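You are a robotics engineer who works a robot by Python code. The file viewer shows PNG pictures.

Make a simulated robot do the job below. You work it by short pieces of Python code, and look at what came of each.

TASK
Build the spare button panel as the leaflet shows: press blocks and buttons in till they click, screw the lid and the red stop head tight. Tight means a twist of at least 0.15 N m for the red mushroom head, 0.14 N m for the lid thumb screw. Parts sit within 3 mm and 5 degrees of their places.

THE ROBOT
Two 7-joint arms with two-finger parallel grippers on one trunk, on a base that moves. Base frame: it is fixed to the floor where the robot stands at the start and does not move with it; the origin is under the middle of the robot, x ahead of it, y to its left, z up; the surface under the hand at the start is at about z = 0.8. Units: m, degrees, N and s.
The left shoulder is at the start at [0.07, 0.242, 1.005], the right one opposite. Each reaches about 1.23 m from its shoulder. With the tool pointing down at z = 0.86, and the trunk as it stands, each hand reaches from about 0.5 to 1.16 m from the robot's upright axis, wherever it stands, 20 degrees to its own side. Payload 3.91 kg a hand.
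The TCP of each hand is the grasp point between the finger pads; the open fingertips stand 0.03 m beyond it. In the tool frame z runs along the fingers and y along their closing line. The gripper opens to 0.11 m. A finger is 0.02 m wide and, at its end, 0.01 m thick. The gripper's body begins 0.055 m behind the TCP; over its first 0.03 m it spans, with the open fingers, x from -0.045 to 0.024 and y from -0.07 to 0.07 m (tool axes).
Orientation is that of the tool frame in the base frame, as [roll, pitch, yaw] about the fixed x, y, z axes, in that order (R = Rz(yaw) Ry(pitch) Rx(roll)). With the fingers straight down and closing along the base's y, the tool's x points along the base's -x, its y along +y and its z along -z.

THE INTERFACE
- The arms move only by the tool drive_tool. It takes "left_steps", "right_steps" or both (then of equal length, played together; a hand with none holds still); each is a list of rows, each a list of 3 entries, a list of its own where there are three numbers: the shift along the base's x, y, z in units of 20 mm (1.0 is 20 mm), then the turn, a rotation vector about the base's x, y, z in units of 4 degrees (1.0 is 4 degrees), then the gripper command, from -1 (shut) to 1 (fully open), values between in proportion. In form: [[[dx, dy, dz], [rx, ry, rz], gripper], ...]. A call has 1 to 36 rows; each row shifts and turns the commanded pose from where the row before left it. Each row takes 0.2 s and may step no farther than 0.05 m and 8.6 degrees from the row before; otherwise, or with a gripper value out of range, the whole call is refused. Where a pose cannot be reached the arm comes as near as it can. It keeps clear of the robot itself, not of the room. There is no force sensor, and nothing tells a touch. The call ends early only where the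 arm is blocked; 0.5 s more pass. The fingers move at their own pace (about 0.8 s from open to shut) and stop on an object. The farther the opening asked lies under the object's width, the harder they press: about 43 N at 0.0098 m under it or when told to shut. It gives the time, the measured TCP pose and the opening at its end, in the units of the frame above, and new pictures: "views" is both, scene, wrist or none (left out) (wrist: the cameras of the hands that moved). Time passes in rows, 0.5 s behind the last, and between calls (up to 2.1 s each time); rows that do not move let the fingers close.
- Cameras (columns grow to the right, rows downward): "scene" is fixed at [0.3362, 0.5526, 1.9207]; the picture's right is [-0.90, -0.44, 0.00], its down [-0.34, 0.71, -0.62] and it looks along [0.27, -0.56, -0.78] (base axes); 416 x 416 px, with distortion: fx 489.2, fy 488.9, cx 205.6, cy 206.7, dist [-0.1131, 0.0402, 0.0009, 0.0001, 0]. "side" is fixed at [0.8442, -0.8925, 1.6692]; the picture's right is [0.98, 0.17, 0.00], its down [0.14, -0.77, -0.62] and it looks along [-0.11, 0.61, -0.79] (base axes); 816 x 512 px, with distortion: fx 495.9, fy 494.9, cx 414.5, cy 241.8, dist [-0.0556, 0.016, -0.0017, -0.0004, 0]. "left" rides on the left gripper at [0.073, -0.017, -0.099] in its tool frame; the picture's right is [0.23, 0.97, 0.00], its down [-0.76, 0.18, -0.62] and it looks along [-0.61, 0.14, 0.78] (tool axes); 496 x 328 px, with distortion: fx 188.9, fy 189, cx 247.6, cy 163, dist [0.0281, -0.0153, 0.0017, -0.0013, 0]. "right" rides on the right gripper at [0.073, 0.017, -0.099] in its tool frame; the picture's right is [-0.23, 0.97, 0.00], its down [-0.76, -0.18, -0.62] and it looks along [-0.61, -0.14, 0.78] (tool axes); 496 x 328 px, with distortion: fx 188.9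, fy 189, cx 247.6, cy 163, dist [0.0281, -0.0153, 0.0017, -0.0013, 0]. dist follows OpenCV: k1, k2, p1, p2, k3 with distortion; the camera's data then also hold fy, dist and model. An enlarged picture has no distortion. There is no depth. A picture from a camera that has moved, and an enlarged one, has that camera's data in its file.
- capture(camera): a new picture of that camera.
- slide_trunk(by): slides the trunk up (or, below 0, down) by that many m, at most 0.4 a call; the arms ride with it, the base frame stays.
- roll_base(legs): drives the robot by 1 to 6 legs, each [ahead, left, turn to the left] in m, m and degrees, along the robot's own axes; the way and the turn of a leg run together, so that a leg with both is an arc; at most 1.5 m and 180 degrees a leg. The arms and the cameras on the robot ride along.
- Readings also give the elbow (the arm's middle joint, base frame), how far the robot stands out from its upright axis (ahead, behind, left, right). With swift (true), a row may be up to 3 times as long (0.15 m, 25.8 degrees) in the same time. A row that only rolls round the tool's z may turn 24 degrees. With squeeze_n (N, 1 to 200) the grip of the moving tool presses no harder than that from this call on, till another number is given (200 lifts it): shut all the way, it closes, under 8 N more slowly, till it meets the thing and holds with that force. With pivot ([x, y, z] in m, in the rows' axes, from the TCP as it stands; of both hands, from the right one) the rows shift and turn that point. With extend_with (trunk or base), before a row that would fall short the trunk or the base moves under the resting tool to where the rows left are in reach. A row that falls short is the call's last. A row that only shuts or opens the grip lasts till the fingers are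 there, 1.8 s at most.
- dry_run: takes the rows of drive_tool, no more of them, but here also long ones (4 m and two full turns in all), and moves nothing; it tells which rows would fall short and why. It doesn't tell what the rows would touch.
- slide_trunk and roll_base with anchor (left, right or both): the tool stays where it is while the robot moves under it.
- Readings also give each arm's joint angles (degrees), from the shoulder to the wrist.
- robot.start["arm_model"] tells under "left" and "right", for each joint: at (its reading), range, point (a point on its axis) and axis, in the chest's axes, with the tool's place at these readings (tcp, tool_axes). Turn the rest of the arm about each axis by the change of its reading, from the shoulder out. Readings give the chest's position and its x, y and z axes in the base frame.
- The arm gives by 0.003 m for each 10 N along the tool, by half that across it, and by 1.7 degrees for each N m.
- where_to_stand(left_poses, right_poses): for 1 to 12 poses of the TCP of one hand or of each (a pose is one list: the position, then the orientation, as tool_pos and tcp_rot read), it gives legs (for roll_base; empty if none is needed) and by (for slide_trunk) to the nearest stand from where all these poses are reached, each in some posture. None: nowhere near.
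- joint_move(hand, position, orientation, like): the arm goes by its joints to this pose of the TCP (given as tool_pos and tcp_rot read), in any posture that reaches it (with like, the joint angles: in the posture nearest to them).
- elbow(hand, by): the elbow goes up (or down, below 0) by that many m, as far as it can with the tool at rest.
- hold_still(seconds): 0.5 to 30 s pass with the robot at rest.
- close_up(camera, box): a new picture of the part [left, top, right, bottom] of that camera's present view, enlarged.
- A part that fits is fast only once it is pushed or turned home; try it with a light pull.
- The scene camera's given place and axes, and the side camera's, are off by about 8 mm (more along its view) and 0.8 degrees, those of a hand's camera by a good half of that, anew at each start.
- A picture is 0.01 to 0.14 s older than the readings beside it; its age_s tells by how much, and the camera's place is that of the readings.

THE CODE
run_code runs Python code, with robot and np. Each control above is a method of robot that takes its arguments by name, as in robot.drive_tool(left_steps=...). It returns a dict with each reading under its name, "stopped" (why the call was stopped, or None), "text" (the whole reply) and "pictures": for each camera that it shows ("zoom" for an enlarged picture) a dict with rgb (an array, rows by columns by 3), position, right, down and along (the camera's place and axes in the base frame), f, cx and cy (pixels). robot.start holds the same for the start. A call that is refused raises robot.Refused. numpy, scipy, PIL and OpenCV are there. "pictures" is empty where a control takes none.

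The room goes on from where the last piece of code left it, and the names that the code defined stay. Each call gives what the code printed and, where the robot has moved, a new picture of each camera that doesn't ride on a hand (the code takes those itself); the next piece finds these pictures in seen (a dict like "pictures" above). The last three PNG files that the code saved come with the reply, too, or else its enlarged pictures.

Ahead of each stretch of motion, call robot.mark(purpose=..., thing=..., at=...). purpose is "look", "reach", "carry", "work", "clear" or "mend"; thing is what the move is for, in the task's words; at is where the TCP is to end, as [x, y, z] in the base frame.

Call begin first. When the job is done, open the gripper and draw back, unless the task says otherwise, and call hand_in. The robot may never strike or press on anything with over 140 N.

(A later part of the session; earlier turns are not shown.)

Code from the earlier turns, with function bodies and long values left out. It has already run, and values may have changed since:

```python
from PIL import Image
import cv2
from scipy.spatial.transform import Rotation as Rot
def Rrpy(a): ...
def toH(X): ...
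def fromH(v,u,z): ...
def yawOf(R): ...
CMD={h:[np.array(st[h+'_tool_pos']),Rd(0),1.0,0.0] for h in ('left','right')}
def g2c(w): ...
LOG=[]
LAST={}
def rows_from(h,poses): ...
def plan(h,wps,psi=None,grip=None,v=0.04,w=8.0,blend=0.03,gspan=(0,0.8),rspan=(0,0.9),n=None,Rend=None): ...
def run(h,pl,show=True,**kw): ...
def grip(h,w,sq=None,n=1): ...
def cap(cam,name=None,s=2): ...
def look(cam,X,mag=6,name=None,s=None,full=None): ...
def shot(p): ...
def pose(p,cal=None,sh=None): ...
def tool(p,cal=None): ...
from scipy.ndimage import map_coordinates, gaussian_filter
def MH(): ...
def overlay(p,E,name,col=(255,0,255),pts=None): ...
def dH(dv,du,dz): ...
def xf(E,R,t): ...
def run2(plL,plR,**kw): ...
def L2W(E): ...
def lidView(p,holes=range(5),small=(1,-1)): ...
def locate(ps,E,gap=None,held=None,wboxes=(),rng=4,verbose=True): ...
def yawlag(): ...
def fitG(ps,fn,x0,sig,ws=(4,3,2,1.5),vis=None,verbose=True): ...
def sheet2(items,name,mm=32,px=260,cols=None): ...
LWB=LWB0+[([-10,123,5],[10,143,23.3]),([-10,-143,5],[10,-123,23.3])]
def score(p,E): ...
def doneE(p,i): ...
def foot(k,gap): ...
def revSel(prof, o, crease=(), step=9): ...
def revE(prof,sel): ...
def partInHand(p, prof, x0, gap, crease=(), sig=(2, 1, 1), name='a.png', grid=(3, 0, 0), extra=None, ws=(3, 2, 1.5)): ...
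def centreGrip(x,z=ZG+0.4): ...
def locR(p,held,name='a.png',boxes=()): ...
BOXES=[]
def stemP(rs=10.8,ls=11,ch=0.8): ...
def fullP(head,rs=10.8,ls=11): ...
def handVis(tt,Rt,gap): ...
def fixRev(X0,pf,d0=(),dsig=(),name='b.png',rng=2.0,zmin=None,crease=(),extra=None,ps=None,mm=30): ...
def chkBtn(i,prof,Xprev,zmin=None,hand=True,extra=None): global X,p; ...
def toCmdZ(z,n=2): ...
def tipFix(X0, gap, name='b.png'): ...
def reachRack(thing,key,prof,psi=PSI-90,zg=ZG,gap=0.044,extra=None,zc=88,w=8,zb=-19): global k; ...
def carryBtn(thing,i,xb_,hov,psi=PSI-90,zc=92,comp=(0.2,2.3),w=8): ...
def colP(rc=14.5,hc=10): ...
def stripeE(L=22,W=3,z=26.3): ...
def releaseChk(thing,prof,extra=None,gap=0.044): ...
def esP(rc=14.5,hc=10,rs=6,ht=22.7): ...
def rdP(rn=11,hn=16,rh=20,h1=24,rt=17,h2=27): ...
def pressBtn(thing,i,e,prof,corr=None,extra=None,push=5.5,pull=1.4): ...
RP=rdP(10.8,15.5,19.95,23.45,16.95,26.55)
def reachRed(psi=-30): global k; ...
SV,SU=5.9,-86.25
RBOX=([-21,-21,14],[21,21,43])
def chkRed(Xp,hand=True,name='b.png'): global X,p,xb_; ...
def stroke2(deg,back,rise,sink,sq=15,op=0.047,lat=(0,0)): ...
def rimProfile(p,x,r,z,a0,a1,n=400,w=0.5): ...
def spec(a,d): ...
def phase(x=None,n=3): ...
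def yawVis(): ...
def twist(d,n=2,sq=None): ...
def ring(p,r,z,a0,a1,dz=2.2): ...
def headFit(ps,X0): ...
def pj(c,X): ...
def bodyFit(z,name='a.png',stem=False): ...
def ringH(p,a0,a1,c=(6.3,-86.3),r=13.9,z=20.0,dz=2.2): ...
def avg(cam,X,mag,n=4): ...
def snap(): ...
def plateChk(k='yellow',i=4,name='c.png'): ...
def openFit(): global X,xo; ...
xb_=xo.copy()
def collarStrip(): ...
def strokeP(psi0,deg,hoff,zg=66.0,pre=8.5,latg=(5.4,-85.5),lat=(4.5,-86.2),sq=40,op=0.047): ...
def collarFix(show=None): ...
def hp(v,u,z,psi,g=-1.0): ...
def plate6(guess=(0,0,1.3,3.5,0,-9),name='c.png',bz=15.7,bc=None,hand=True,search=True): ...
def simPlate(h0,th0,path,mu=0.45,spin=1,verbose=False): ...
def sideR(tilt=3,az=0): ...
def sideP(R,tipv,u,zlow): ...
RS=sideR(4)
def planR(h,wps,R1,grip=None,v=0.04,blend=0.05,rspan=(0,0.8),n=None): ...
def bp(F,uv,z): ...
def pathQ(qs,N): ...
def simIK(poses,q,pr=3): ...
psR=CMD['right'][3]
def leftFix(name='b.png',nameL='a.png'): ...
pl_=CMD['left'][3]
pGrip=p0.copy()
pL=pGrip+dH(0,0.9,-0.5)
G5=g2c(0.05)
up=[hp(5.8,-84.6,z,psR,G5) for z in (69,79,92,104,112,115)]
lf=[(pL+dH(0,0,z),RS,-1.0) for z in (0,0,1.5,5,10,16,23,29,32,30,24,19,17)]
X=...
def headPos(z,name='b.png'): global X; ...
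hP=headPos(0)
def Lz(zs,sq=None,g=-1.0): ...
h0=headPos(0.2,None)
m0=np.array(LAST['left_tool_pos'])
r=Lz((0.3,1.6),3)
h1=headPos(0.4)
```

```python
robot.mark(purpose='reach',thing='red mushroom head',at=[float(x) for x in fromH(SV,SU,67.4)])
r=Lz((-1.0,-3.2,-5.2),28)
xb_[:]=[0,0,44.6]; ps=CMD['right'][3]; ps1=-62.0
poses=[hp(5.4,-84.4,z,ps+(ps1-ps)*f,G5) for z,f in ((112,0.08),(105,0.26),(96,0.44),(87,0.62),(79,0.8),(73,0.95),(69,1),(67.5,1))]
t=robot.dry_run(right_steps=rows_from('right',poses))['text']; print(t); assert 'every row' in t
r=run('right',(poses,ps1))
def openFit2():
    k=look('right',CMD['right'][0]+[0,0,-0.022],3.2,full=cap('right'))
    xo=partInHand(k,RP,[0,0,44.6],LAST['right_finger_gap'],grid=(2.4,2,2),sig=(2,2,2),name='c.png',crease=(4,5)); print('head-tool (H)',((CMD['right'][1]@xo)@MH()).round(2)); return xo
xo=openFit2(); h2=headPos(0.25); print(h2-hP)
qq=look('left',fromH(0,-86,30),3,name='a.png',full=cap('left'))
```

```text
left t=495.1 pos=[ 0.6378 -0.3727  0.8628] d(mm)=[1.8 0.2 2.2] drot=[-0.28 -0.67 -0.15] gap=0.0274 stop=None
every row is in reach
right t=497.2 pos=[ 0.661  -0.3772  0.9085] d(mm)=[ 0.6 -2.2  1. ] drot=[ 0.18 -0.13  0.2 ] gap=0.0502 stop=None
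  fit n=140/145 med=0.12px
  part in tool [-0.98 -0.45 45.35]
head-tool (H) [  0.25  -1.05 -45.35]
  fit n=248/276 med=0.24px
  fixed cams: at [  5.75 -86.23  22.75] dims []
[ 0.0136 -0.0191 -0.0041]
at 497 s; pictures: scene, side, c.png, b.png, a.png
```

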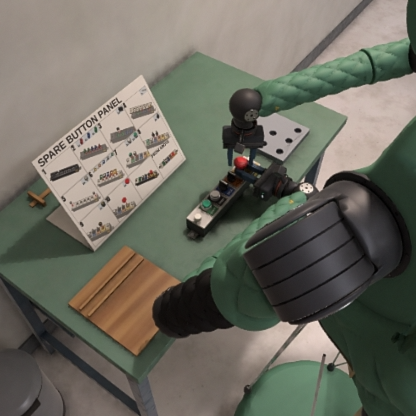

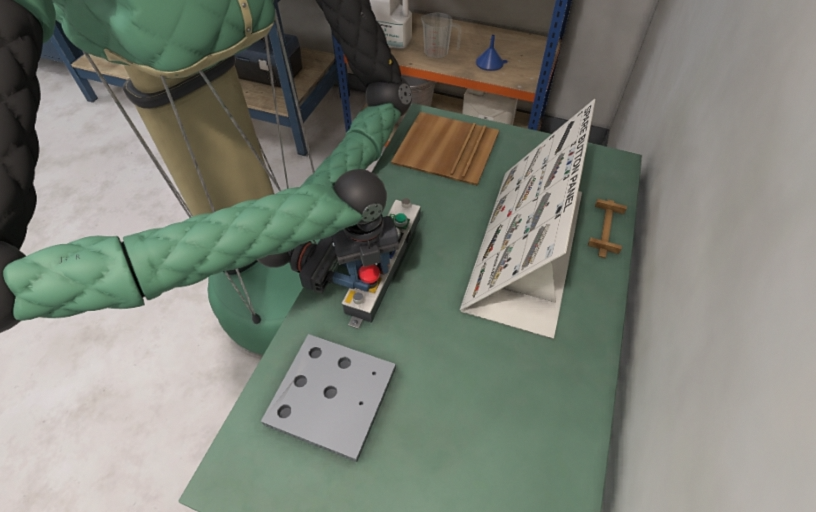

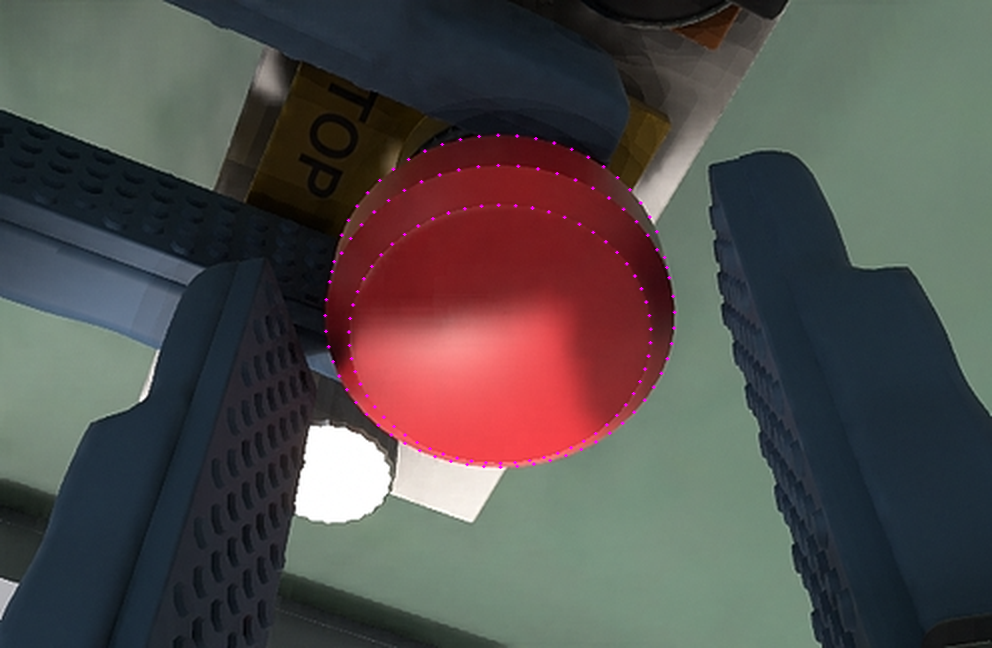

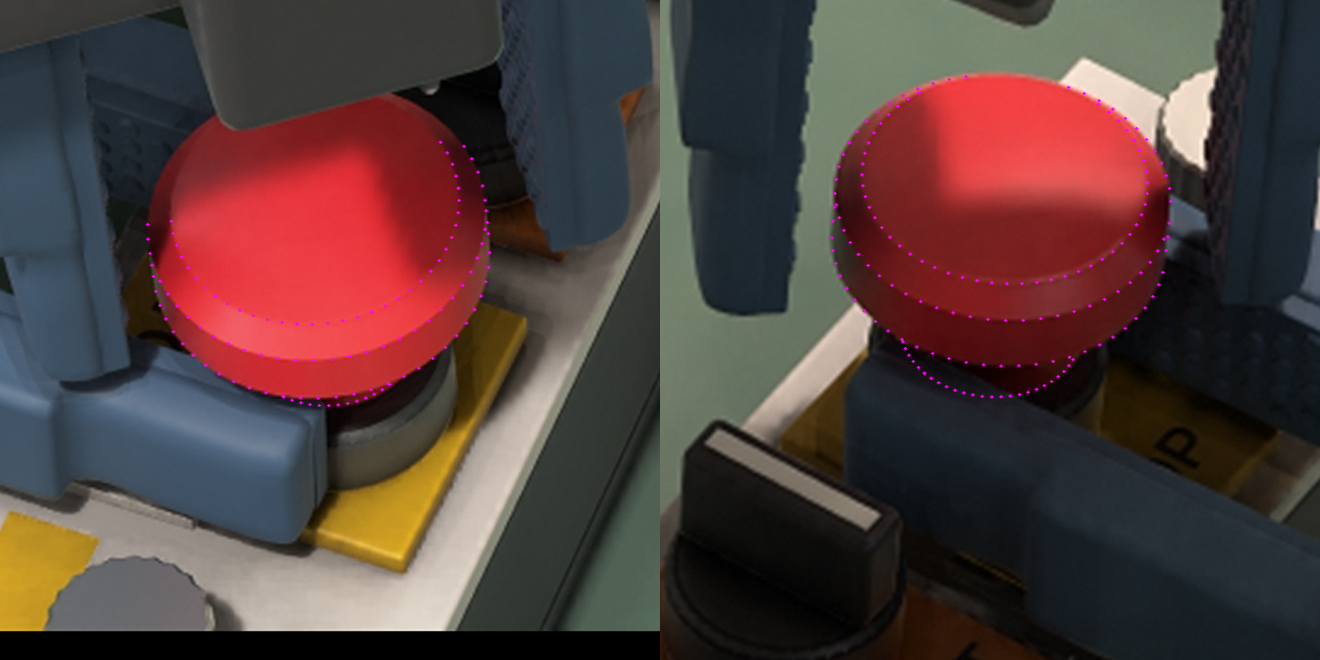

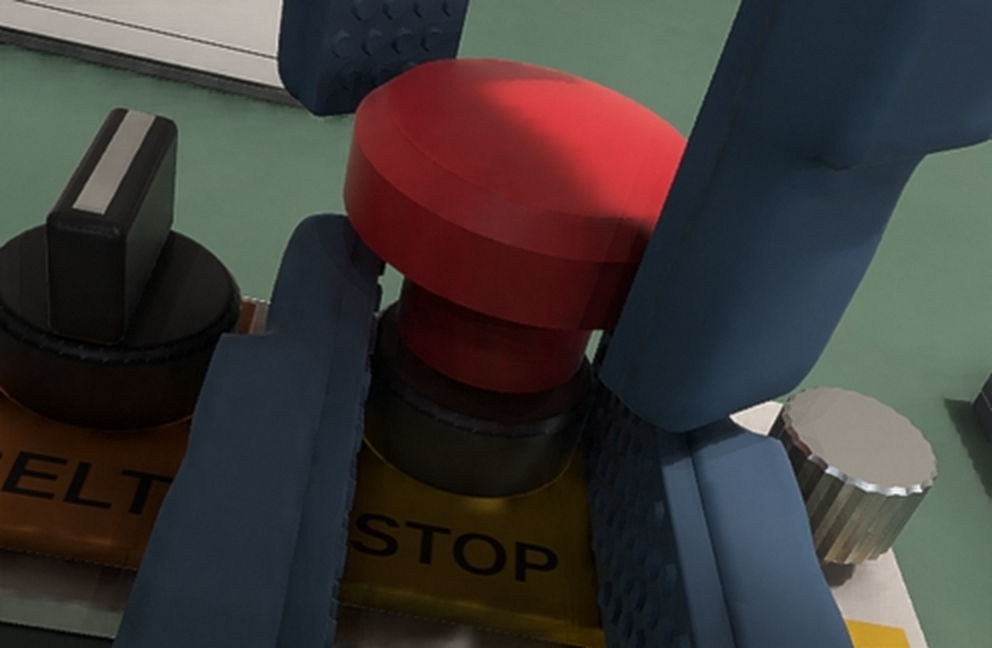

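```python
robot.mark(purpose='work',thing='red mushroom head',at=[float(x) for x in fromH(SV,SU,67)])
p_,R_,g_,ps=CMD['right']; r=run('right',([(p_+dH(-0.15,-0.2,0),R_,-1.0)],ps),squeeze_n=10)
xb_[:]=[-0.95,0,45.3]; ph0=phase(); h3=headPos(0.25,None); print(h3-hP,'lag',yawlag())
a=toH(CMD['right'][0]+R_@np.array([xb_[0],0,0])/1000); print(a)
fs=(0.08,0.28,0.5,0.72,0.92,1.0)
poses=[hp(a[0]+(5.75-a[0])*min(1,2*f),a[1]+(-84.8-a[1])*min(1,2*f),a[2]-1.0*min(1,0.4+f),ps-58.5*f) for f in fs]
t=robot.dry_run(right_steps=rows_from('right',poses))['text']; print(t)
r=run('right',(poses,ps-58.5),swift=True)
ph1=phase(); h4=headPos(0.0); print(h4-hP,'lag',yawlag(),'left',LAST['left_tool_pos'],LAST['left_tcp_rot'])
```

```text
right t=498.9 pos=[ 0.6607 -0.3775  0.909 ] d(mm)=[ 0.5 -2.4  1.5] drot=[ 0.14 -0.26  0.2 ] gap=0.0392 stop=None
  fit n=104/105 med=0.21px
  part in tool [-0.86 -0.02 45.77]
  phase in hand [4.2  3.65 4.19 3.71 4.18 3.72] amp 0.031
  fit n=218/253 med=0.24px
  fixed cams: at [  5.75 -86.3   22.73] dims []
[ 0.0128 -0.0855 -0.0288] lag (np.float64(0.12), np.float64(0.2))
[  5.8329 -85.3501  67.5   ]
every row is in reach
right t=500.5 pos=[ 0.6626 -0.3746  0.9086] d(mm)=[1.4 0.  2.1] drot=[-0.05 -0.09  0.1 ] gap=0.0392 stop=None
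  fit n=96/105 med=0.15px
  part in tool [-0.81 -0.03 45.67]
  phase in hand [3.61 5.11 3.55 5.49 3.57 4.64] amp 0.02
  fit n=132/153 med=0.29px
  fixed cams: at [  5.84 -86.35  22.48] dims []
[ 0.1001 -0.1409 -0.2761] lag (np.float64(0.14), np.float64(0.1)) left [0.6378, -0.3727, 0.8626] [177.5, -86.9, -7.8]
at 500 s; pictures: scene, side, b.png
```

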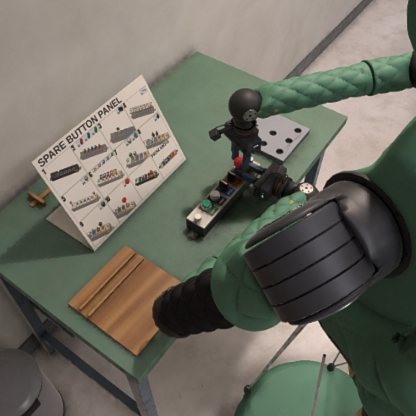

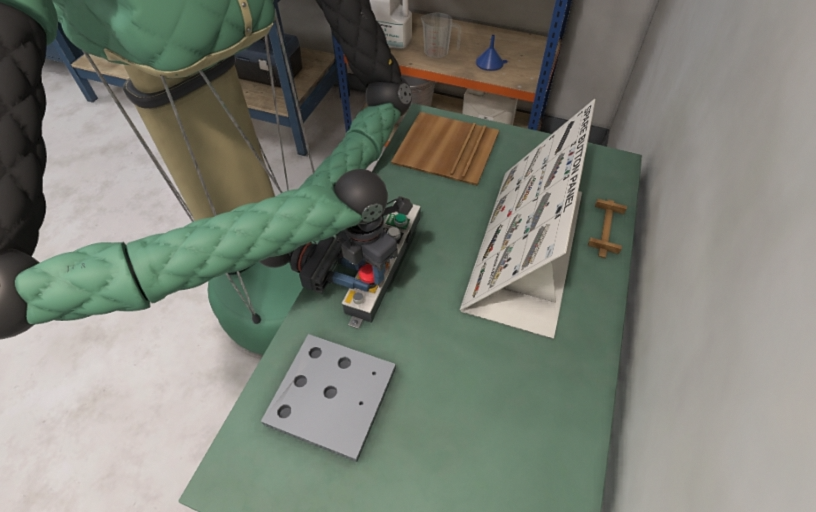

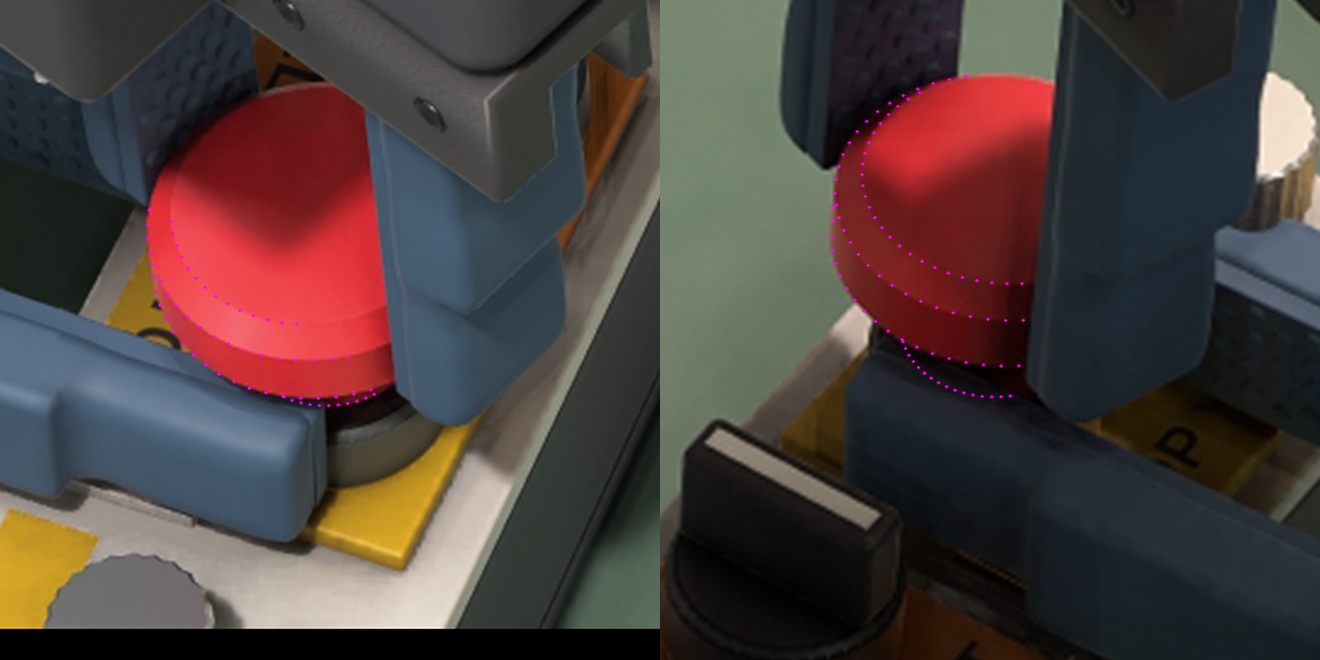

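```python
def tw(d,n=2,sq=None):
    ps=CMD['right'][3]; a=toH(CMD['right'][0]+CMD['right'][1]@np.array([xb_[0],0,0])/1000)
    run('right',([hp(a[0],a[1],a[2],ps+d*(i+1)/n) for i in range(n)],ps+d),show=False,**({'squeeze_n':sq} if sq else {}))
    ph=phase(); h=headPos(0.0); print(d,'phase',round(ph,2),'head',(h-hP).round(2),'lag',yawlag(),'left',LAST['left_tool_pos'],LAST['left_tcp_rot'],LAST['right_finger_gap'])
xb_[:]=[-0.82,0,45.7]
cl0=avg('left',fromH(-7,-86,20),6)
tw(-22.5,3)
cl1=avg('left',fromH(-7,-86,20),6); Image.fromarray(np.hstack([cv2.resize(np.clip(c['rgb']*2.2,0,255).astype(np.uint8),None,fx=1.6,fy=1.6) for c in (cl0,cl1)])).save('a.png')
```

```text
fit n=103/106 med=0.14px
  part in tool [ 0.11 -0.11 45.18]
  phase in hand [8.05 7.22 8.02 6.91 8.03 6.91] amp 0.019
  fit n=71/78 med=0.22px
  fixed cams: at [  5.87 -86.23  22.38] dims []
-22.5 phase 7.6 head [ 0.13 -0.02 -0.37] lag (np.float64(0.47), np.float64(0.4)) left [0.6378, -0.3727, 0.8626] [176.6, -87.1, -6.8] 0.0396
at 501 s; pictures: scene, side, b.png, a.png
```

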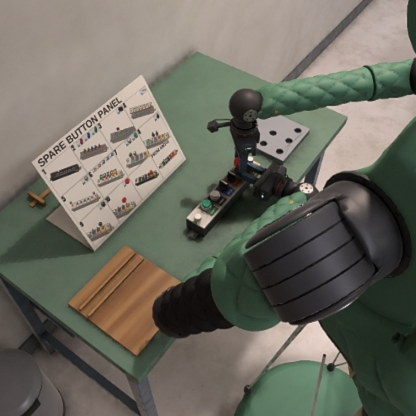

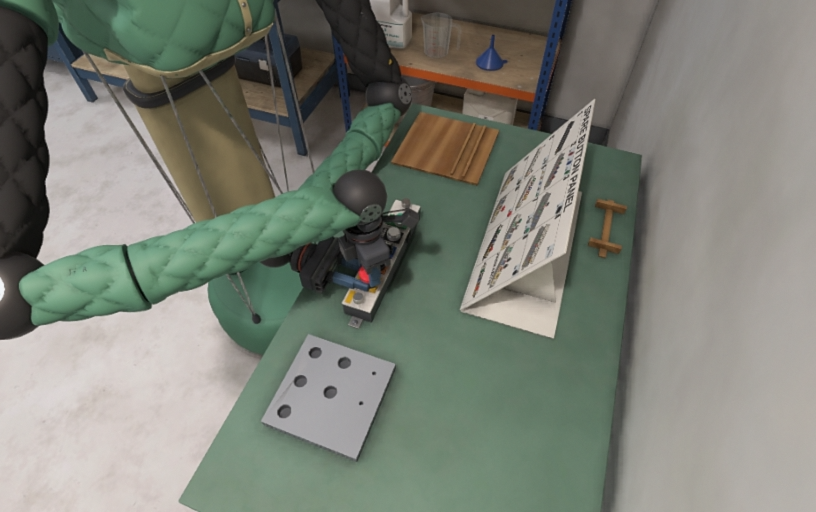

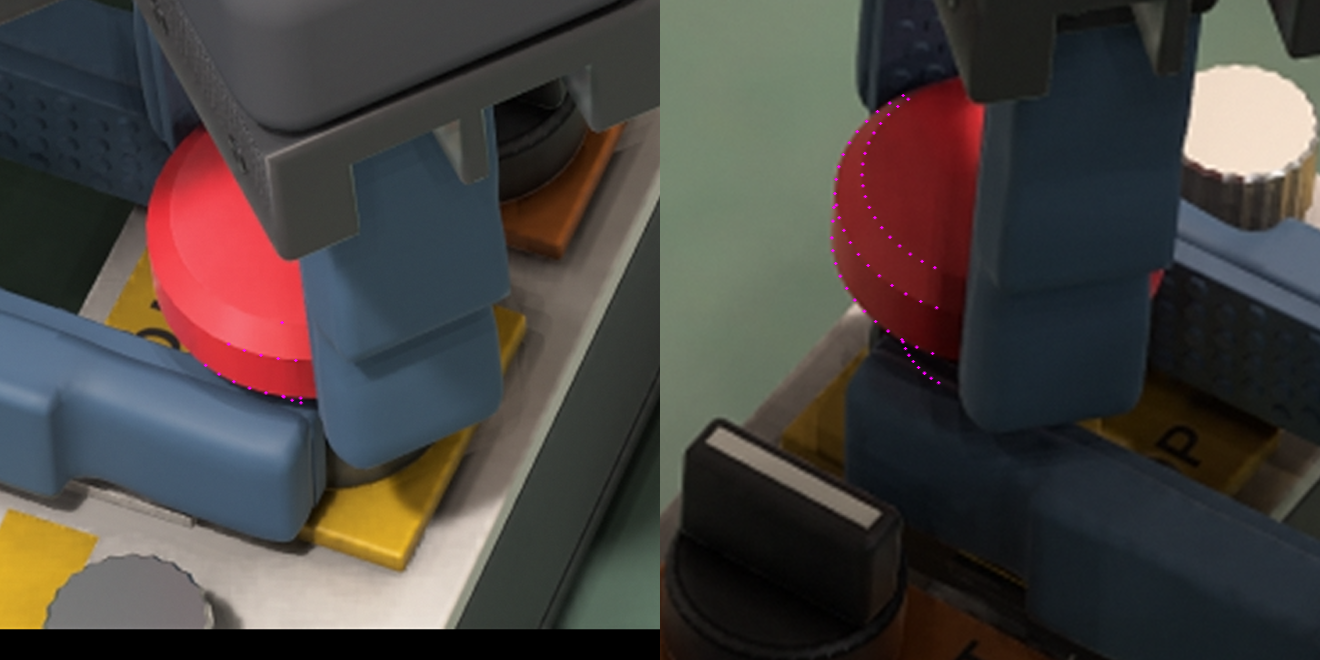

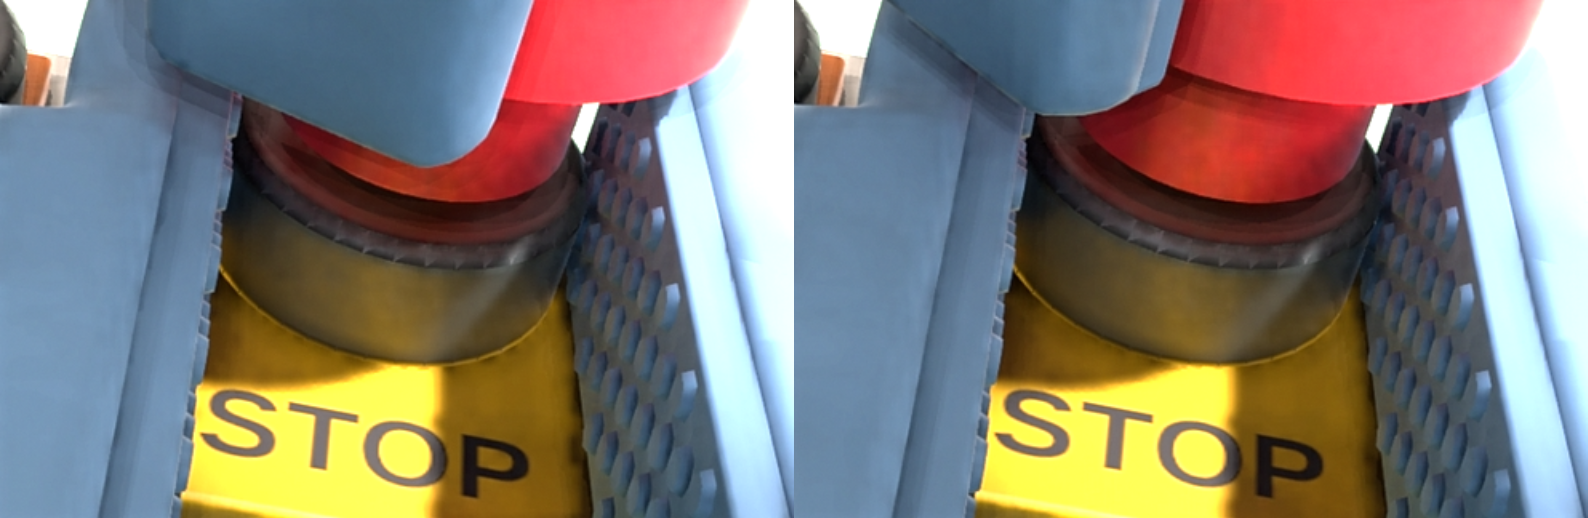

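```python
xb_[:]=[0.11,0,45.2]
def headStrip(c):
    s=ringH(c,150,240,c=(5.8,-86.25),r=13.9,z=20.3,dz=2.5); I=s.astype(float)-128; a=np.radians(np.linspace(150,240,700)); cc=(I*np.hanning(700))@np.exp(-1j*40*a); j=abs(cc).argmax(); return round((-np.degrees(np.angle(cc[j]))/40)%9,2),j
tw(-13.5,2)
cl2=avg('left',fromH(-7,-86,20),6)
def shift(a,b,box):
    A=np.float32(a['rgb'].mean(2)[box[1]:box[3],box[0]:box[2]]); Bq=np.float32(b['rgb'].mean(2)[box[1]:box[3],box[0]:box[2]]); A-=gaussian_filter(A,4); Bq-=gaussian_filter(Bq,4)
    return np.round(cv2.phaseCorrelate(A,Bq,cv2.createHanningWindow(A.shape[::-1],cv2.CV_32F))[0],2),round(float((A*Bq).sum()/np.sqrt((A*A).sum()*(Bq*Bq).sum())),2)
for c in (cl1,cl2): print('collar',shift(cl0,c,(200,135,330,185)),'text',shift(cl0,c,(130,240,330,315)))
Image.fromarray(np.hstack([cv2.resize(np.clip(c['rgb']*2.2,0,255).astype(np.uint8),None,fx=1.6,fy=1.6) for c in (cl1,cl2)])).save('a.png')
```

```text
fit n=102/106 med=0.13px
  part in tool [ 0.16 -0.11 44.53]
  phase in hand [3.13 4.12 3.16 3.92 3.18 4.12] amp 0.026
  fit n=95/100 med=0.21px
  fixed cams: at [  5.83 -86.25  22.38] dims []
-13.5 phase 3.71 head [ 0.09 -0.04 -0.37] lag (np.float64(0.29), np.float64(0.2)) left [0.6378, -0.3727, 0.8626] [176.9, -87.1, -7.3] 0.039
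collar (array([ 0.62, -0.08]), 0.93) text (array([0.16, 0.5 ]), 0.99)
collar (array([ 0.79, -0.09]), 0.91) text (array([0.18, 0.48]), 0.99)
at 502 s; pictures: scene, side, b.png, a.png
```

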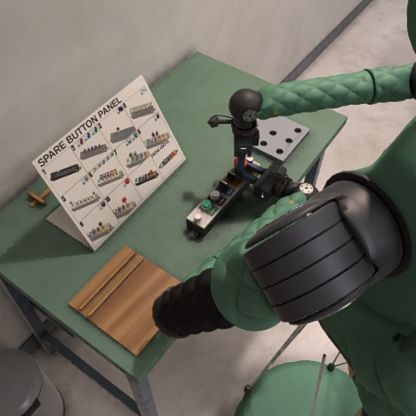

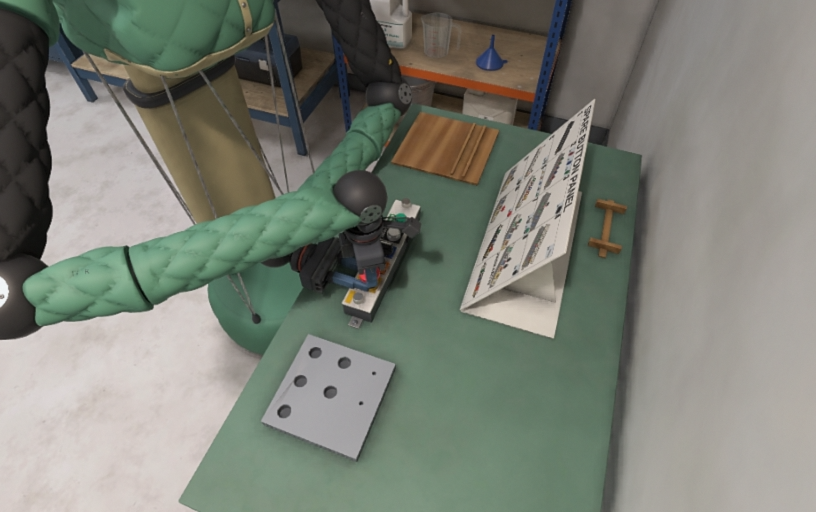

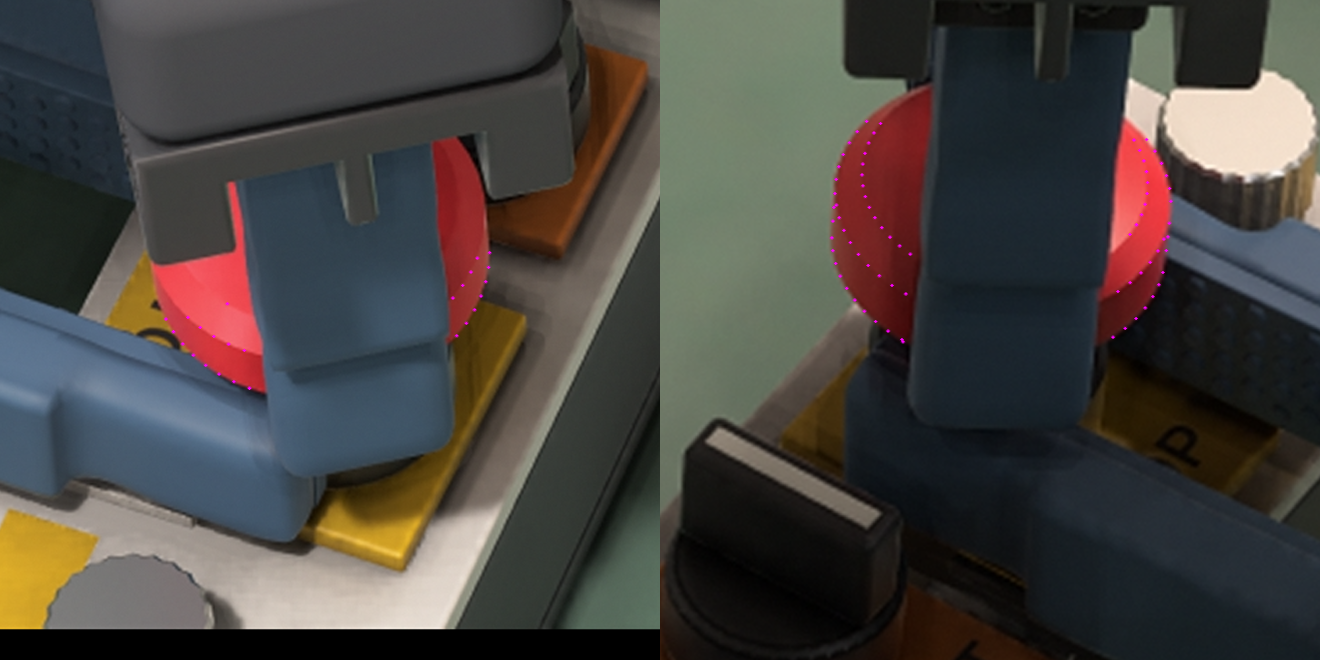

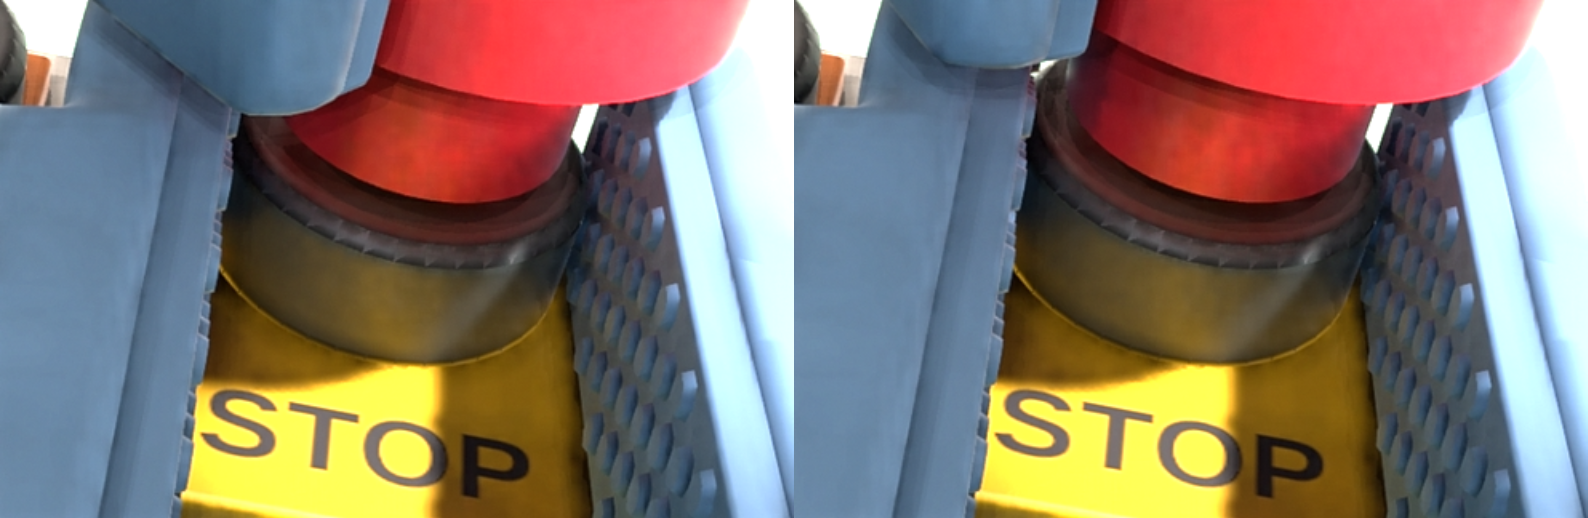

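```python
def yawVis2(name=None):
    F=cap('right'); ps_=[look('right',fromH(0,u,8),m,full=F) for u,m in ((-20,2.2),(80,3))]; out=[]
    E=np.vstack([lidView(ps_[0],[],small=()),doneE(ps_[0],0)]); E=L2W(E[E[:,2]>-20]); k=shot(ps_[0])
    Es=locate(ps_,E,0.041,RBOX,LWB+BOXES+[([-130,-120,9],[14,-56,36])],rng=3,verbose=True)
    if name: overlay(ps_[0],Es[0],name)
    return round((yawOf(tool(ps_[0])[1])-CMD['right'][3]+180)%360-180,3)
print([yawVis2('a.png') for i in range(3)],yawlag(),CMD['right'][3],LAST['right_joint angles'])
for i in range(len(LOG)):
    h,p,R,r=LOG[i]
    if h=='right' and (76<=i<=107 or i>=196):
        d=Rot.from_matrix(Rrpy(r['right_tcp_rot'])@R.T).as_rotvec(degrees=True); print(i,r['time_s'],round(d[2],1),r['right_finger_gap'],end=' | ')
```

```text
locate n=279/317 med=0.21px shift=[-2.69 -0.71 -0.15]
  locate n=292/318 med=0.20px shift=[-2.64 -0.5  -0.06]
  locate n=284/318 med=0.23px shift=[-2.71 -0.68 -0.19]
[np.float64(0.321), np.float64(0.317), np.float64(0.323)] (np.float64(0.29), np.float64(0.2)) -156.5 [51.3, 39.6, -77.2, 111.2, -122.2, 88.3, 14.6]
76 157.6 0.1 0.0188 | 77 161.6 0.2 0.0188 | 78 162.1 0.1 0.0187 | 79 162.9 0.2 0.0187 | 80 163.5 0.4 0.0187 | 81 164.1 0.5 0.0187 | 82 164.7 0.3 0.0187 | 83 165.5 0.2 0.0254 | 84 167.0 0.0 0.0254 | 85 167.7 0.2 0.0187 | 86 169.1 0.1 0.0187 | 87 169.7 0.3 0.0187 | 88 170.6 0.2 0.0187 | 89 179.0 0.0 0.0187 | 90 187.5 0.0 0.0187 | 91 195.9 0.1 0.0187 | 92 196.6 0.7 0.0187 | 93 197.1 0.0 0.0328 | 94 200.2 -0.2 0.0328 | 95 201.2 -0.2 0.0328 | 96 202.3 0.0 0.0186 | 97 207.8 0.1 0.0185 | 98 208.8 0.0 0.0185 | 99 209.6 0.0 0.0185 | 100 213.1 0.1 0.0185 | 101 221.0 -0.2 0.0185 | 102 229.2 -0.1 0.0185 | 103 237.1 -0.3 0.0185 | 104 244.7 0.2 0.0186 | 105 245.7 -0.3 0.0181 | 106 246.3 0.3 0.0185 | 107 247.1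 0.1 0.0327 | 196 432.0 0.2 0.0389 | 197 433.6 -0.1 0.0389 | 198 434.5 0.1 0.039 | 199 438.6 -0.0 0.0381 | 200 439.6 -0.0 0.0381 | 201 447.4 0.3 0.0379 | 202 455.5 0.5 0.0379 | 203 456.2 0.4 0.0379 | 204 457.3 -0.0 0.0379 | 205 458.3 0.2 0.0379 | 206 461.0 -0.2 0.0379 | 207 462.1 -0.2 0.0379 | 208 463.6 -0.3 0.0379 | 209 465.9 -0.3 0.0379 | 210 468.5 0.2 0.0379 | 211 469.4 0.1 0.0379 | 212 470.7 0.1 0.0379 | 213 471.9 0.1 0.0379 | 219 484.6 0.1 0.0379 | 220 485.1 0.0 0.0379 | 222 487.6 -0.1 0.0502 | 228 497.2 0.2 0.0502 | 229 498.9 0.2 0.0392 | 230 500.5 0.1 0.0392 | 231 501.4 0.4 0.0396 | 232 502.1 0.2 0.039 |
at 502 s; pictures: a.png
```

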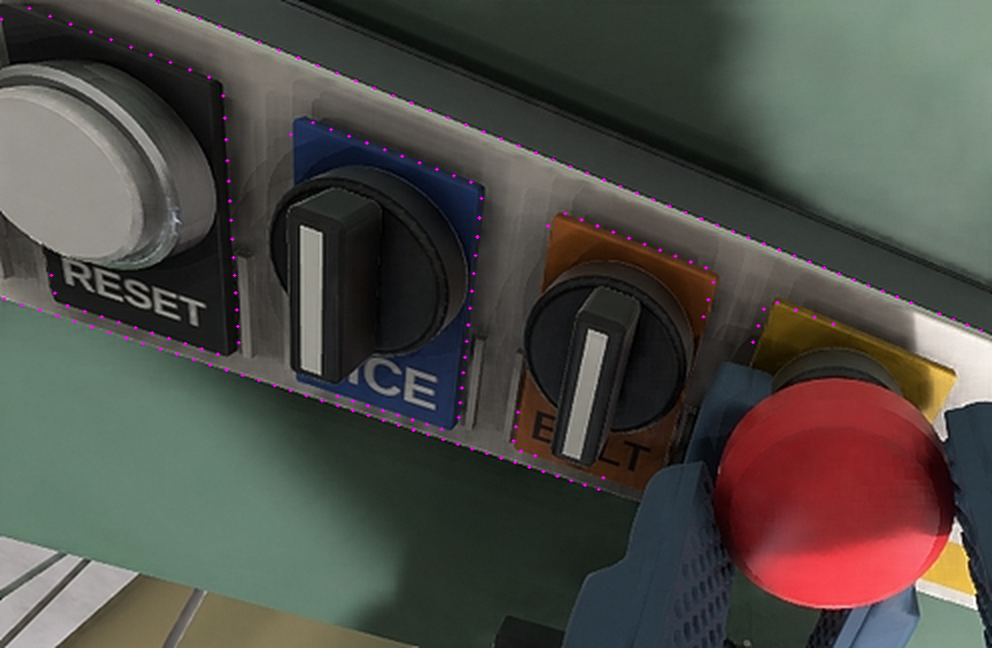

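```python
xb_[:]=[0.16,0,44.5]
tw(-13.5,3,sq=14); print([yawVis2() for i in range(2)])
cl3=avg('left',fromH(-7,-86,20),6); print('collar',shift(cl0,cl3,(200,135,330,185)),'text',shift(cl0,cl3,(130,240,330,315)))
```

```text
fit n=101/104 med=0.14px
  part in tool [ 0.01 -0.03 44.47]
  phase in hand [0.82 2.19 0.81 2.26 0.86 2.1 ] amp 0.022
  fit n=70/76 med=0.19px
  fixed cams: at [  5.81 -86.22  22.37] dims []
-13.5 phase 1.36 head [ 0.07 -0.01 -0.39] lag (np.float64(0.78), np.float64(0.7)) left [0.6378, -0.3727, 0.8626] [176.6, -87.0, -6.8] 0.0391
  locate n=346/369 med=0.24px shift=[-2.67 -0.27  0.37]
  locate n=348/370 med=0.22px shift=[-2.68 -0.3   0.4 ]
[np.float64(0.765), np.float64(0.765)]
collar (array([ 0.66, -0.35]), 0.9) text (array([0.29, 0.43]), 0.98)
at 503 s; pictures: scene, side, b.png
```

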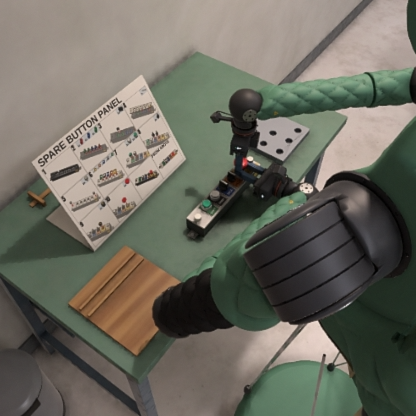

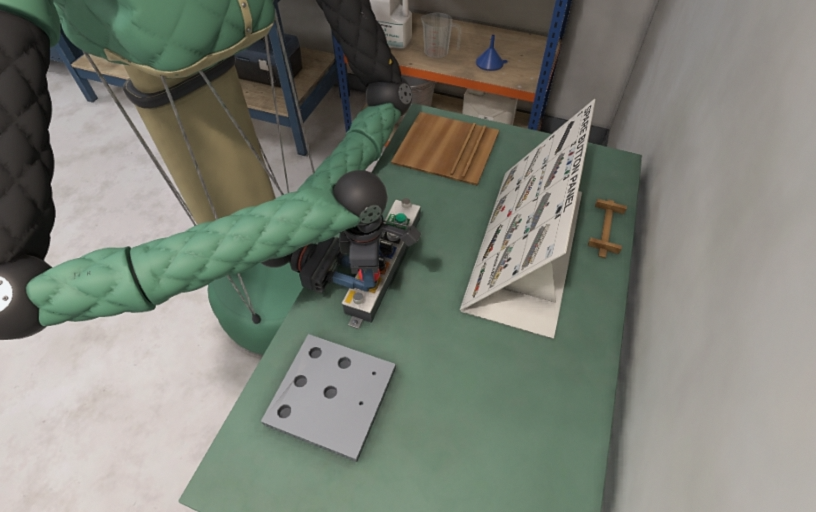

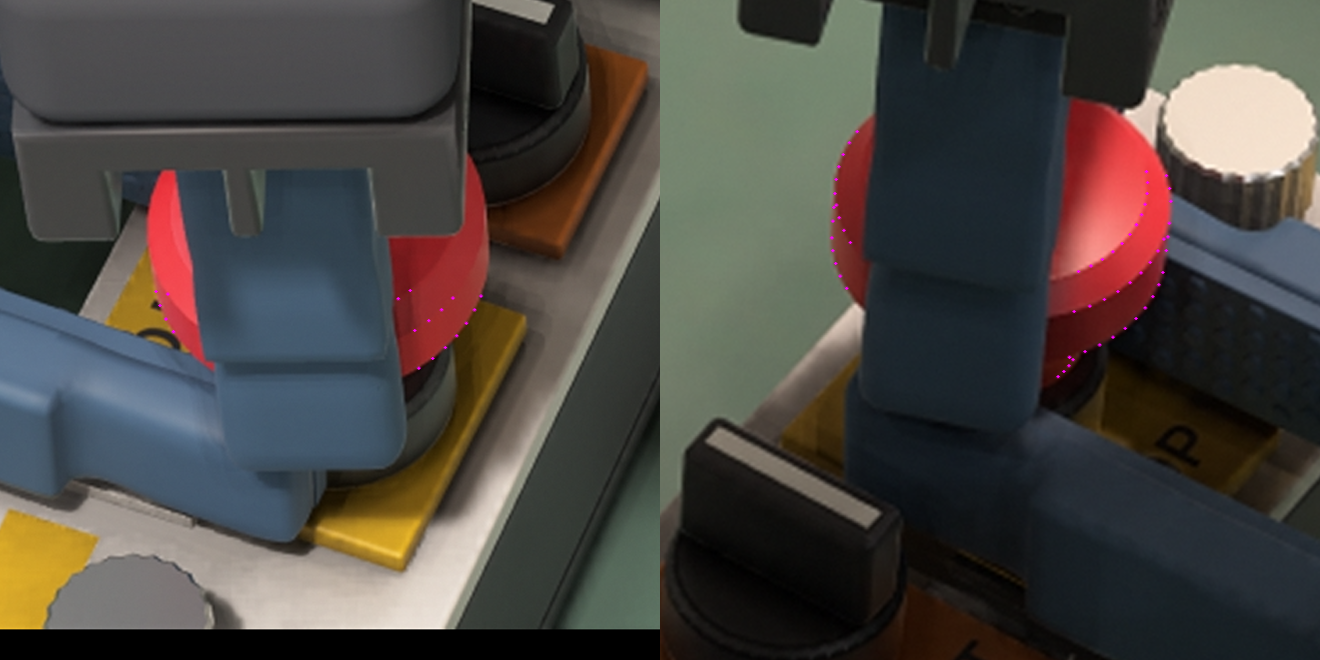

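```python
endR=fromH(-10,-230,190)
robot.mark(purpose='clear',thing='red mushroom head',at=[float(x) for x in endR])
grip('right',0.049,sq=200); print('spring-back lag',yawVis2())
p0=CMD['right'][0]
pl=plan('right',[p0+dH(0,0,60),endR],grip=0.08,v=0.03,blend=0.03,gspan=(0.35,0.9))
t=robot.dry_run(right_steps=rows_from('right',pl[0]))['text']; print(t,len(pl[0])); assert 'every row' in t
r=run('right',pl)
hT=headPos(-0.1); print(hT-hP)
```

```text
right t=503.5 pos=[ 0.6622 -0.3769  0.9066] d(mm)=[ 0.8 -2.1  0.1] drot=[0.1  0.02 0.2 ] gap=0.0485 stop=None
  locate n=344/370 med=0.30px shift=[-1.55 -0.95 -0.87]
spring-back lag 0.159
every row is in reach 10
right t=505.9 pos=[ 0.6229 -0.5174  1.0291] d(mm)=[ 2.6 -1.6 -0.9] drot=[-0.18 -0.13  0.3 ] gap=0.0799 stop=None
  fit n=65/68 med=0.19px
  fixed cams: at [  5.79 -86.25  22.38] dims []
[ 0.0496 -0.0354 -0.3788]
at 506 s; pictures: scene, side, b.png
```

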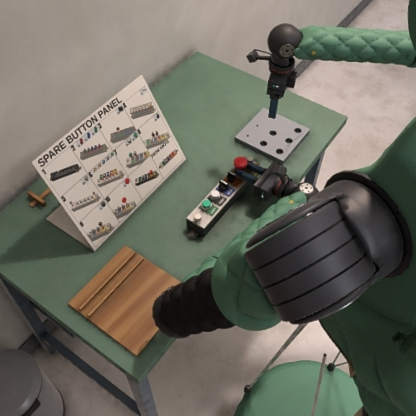

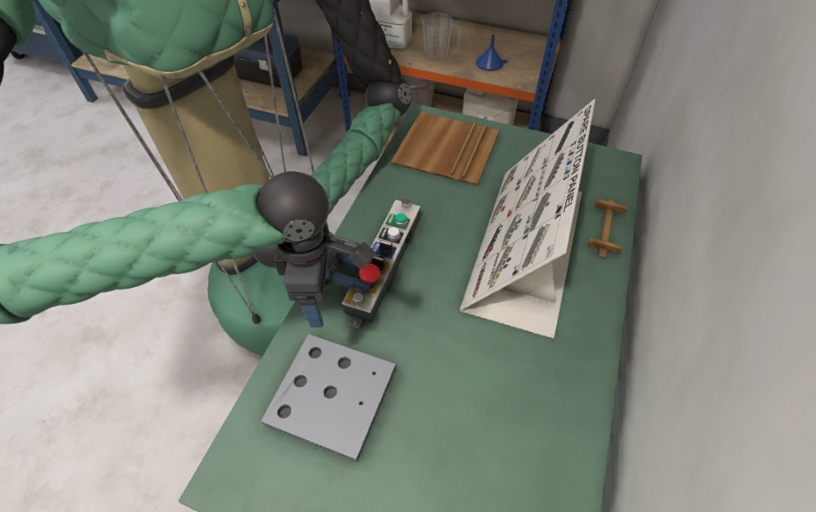

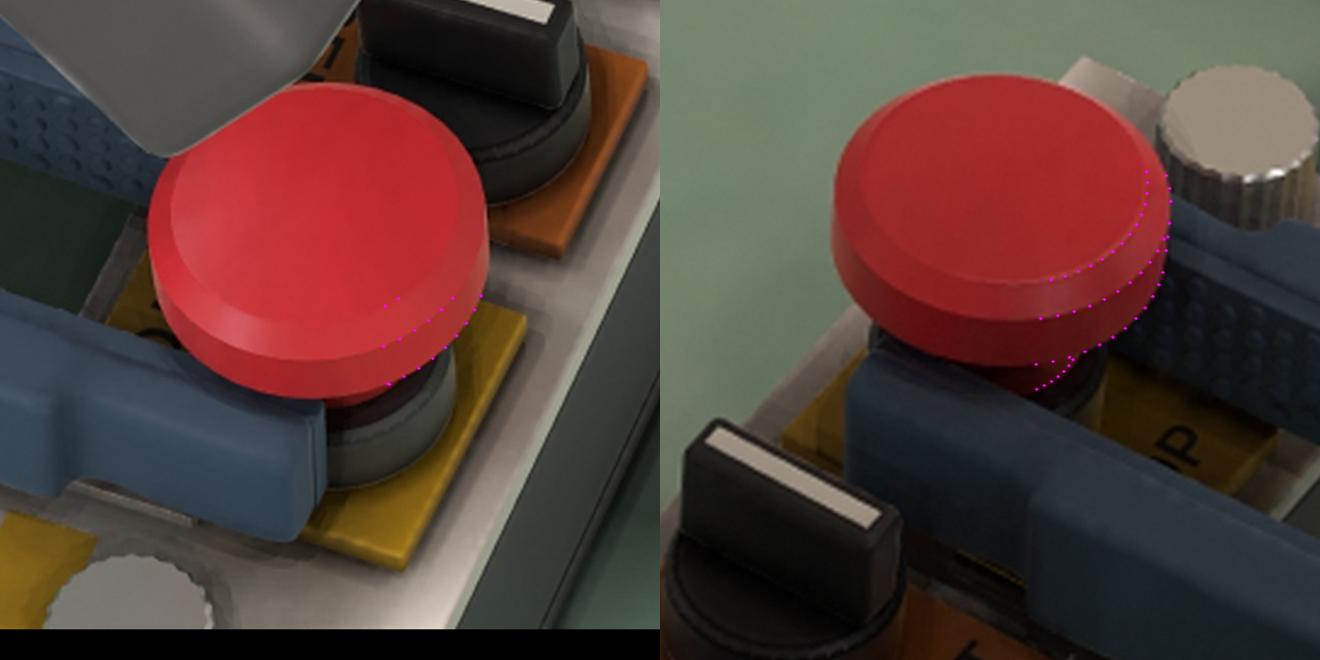

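```python
def headPos2(name='b.png'):
    X0=fromH(5.8,-86.25,22.38); ps=[look('side',fromH(SV,SU,34),12),look('scene',fromH(SV,SU,34),12)]; S={}
    for q in ps:
        E=revE(RP,revSel(RP,(pose(q)[1]-X0)*1000,(4,5),4)); S[id(q)]=E[E[:,2]>14]
    fn=lambda q,x: xf(S[id(q)],np.eye(3),X0+dH(*x)); ax=np.arange(-1,1.1,0.5)
    x0=np.array(max((sum(score(q,fn(q,[a,b,c])) for q in ps),a,b,c) for a in ax for b in ax for c in np.arange(-0.5,4,0.5))[1:])
    x=fitG(ps,fn,x0,[1,1,1],ws=(3,2,1.5))
    if name: sheet2([(q,X0+[0,0,.008],fn(q,x)) for q in ps],name,40,330)
    return toH(X0)+x
hT=headPos2(None); print(hT)
robot.mark(purpose='work',thing='stop body',at=[float(x) for x in pL+dH(0,0,2)])
Lz((-4,-2.8)); Lz((-1.2,),10); m0=np.array(LAST['left_tool_pos']); c0_=avg('left',fromH(-7,-86,20),6)
r=Lz((0.3,1.5,2.4),2)
h1=headPos2(); print('left',(toH(np.array(r['left_tool_pos']))-toH(m0)).round(2),'head',(h1-hT).round(2)); c1_=avg('left',fromH(-7,-86,20),6)
Image.fromarray(np.hstack([cv2.resize(np.clip(c['rgb']*2.2,0,255).astype(np.uint8),None,fx=1.6,fy=1.6) for c in (c0_,c1_)])).save('a.png')
```

```text
fit n=384/424 med=0.22px
[  5.785  -86.2462  22.3287]
left t=506.5 pos=[ 0.6378 -0.3727  0.8626] d(mm)=[ 1.8  0.2 -0.4] drot=[-0.31 -0.86 -0.35] gap=0.0276 stop=None
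left t=507.2 pos=[ 0.6379 -0.3727  0.8628] d(mm)=[ 1.9  0.2 -1.8] drot=[-0.16 -0.48 -0.25] gap=0.0278 stop=None
left t=508.4 pos=[ 0.6376 -0.373   0.8663] d(mm)=[ 1.6 -0.1 -1.9] drot=[ 0.03  0.4  -0.25] gap=0.0286 stop=None
  fit n=400/424 med=0.23px
left [-0.24 -0.35  3.5 ] head [ 0.   -0.02  0.03]
at 508 s; pictures: scene, side, b.png, a.png
```

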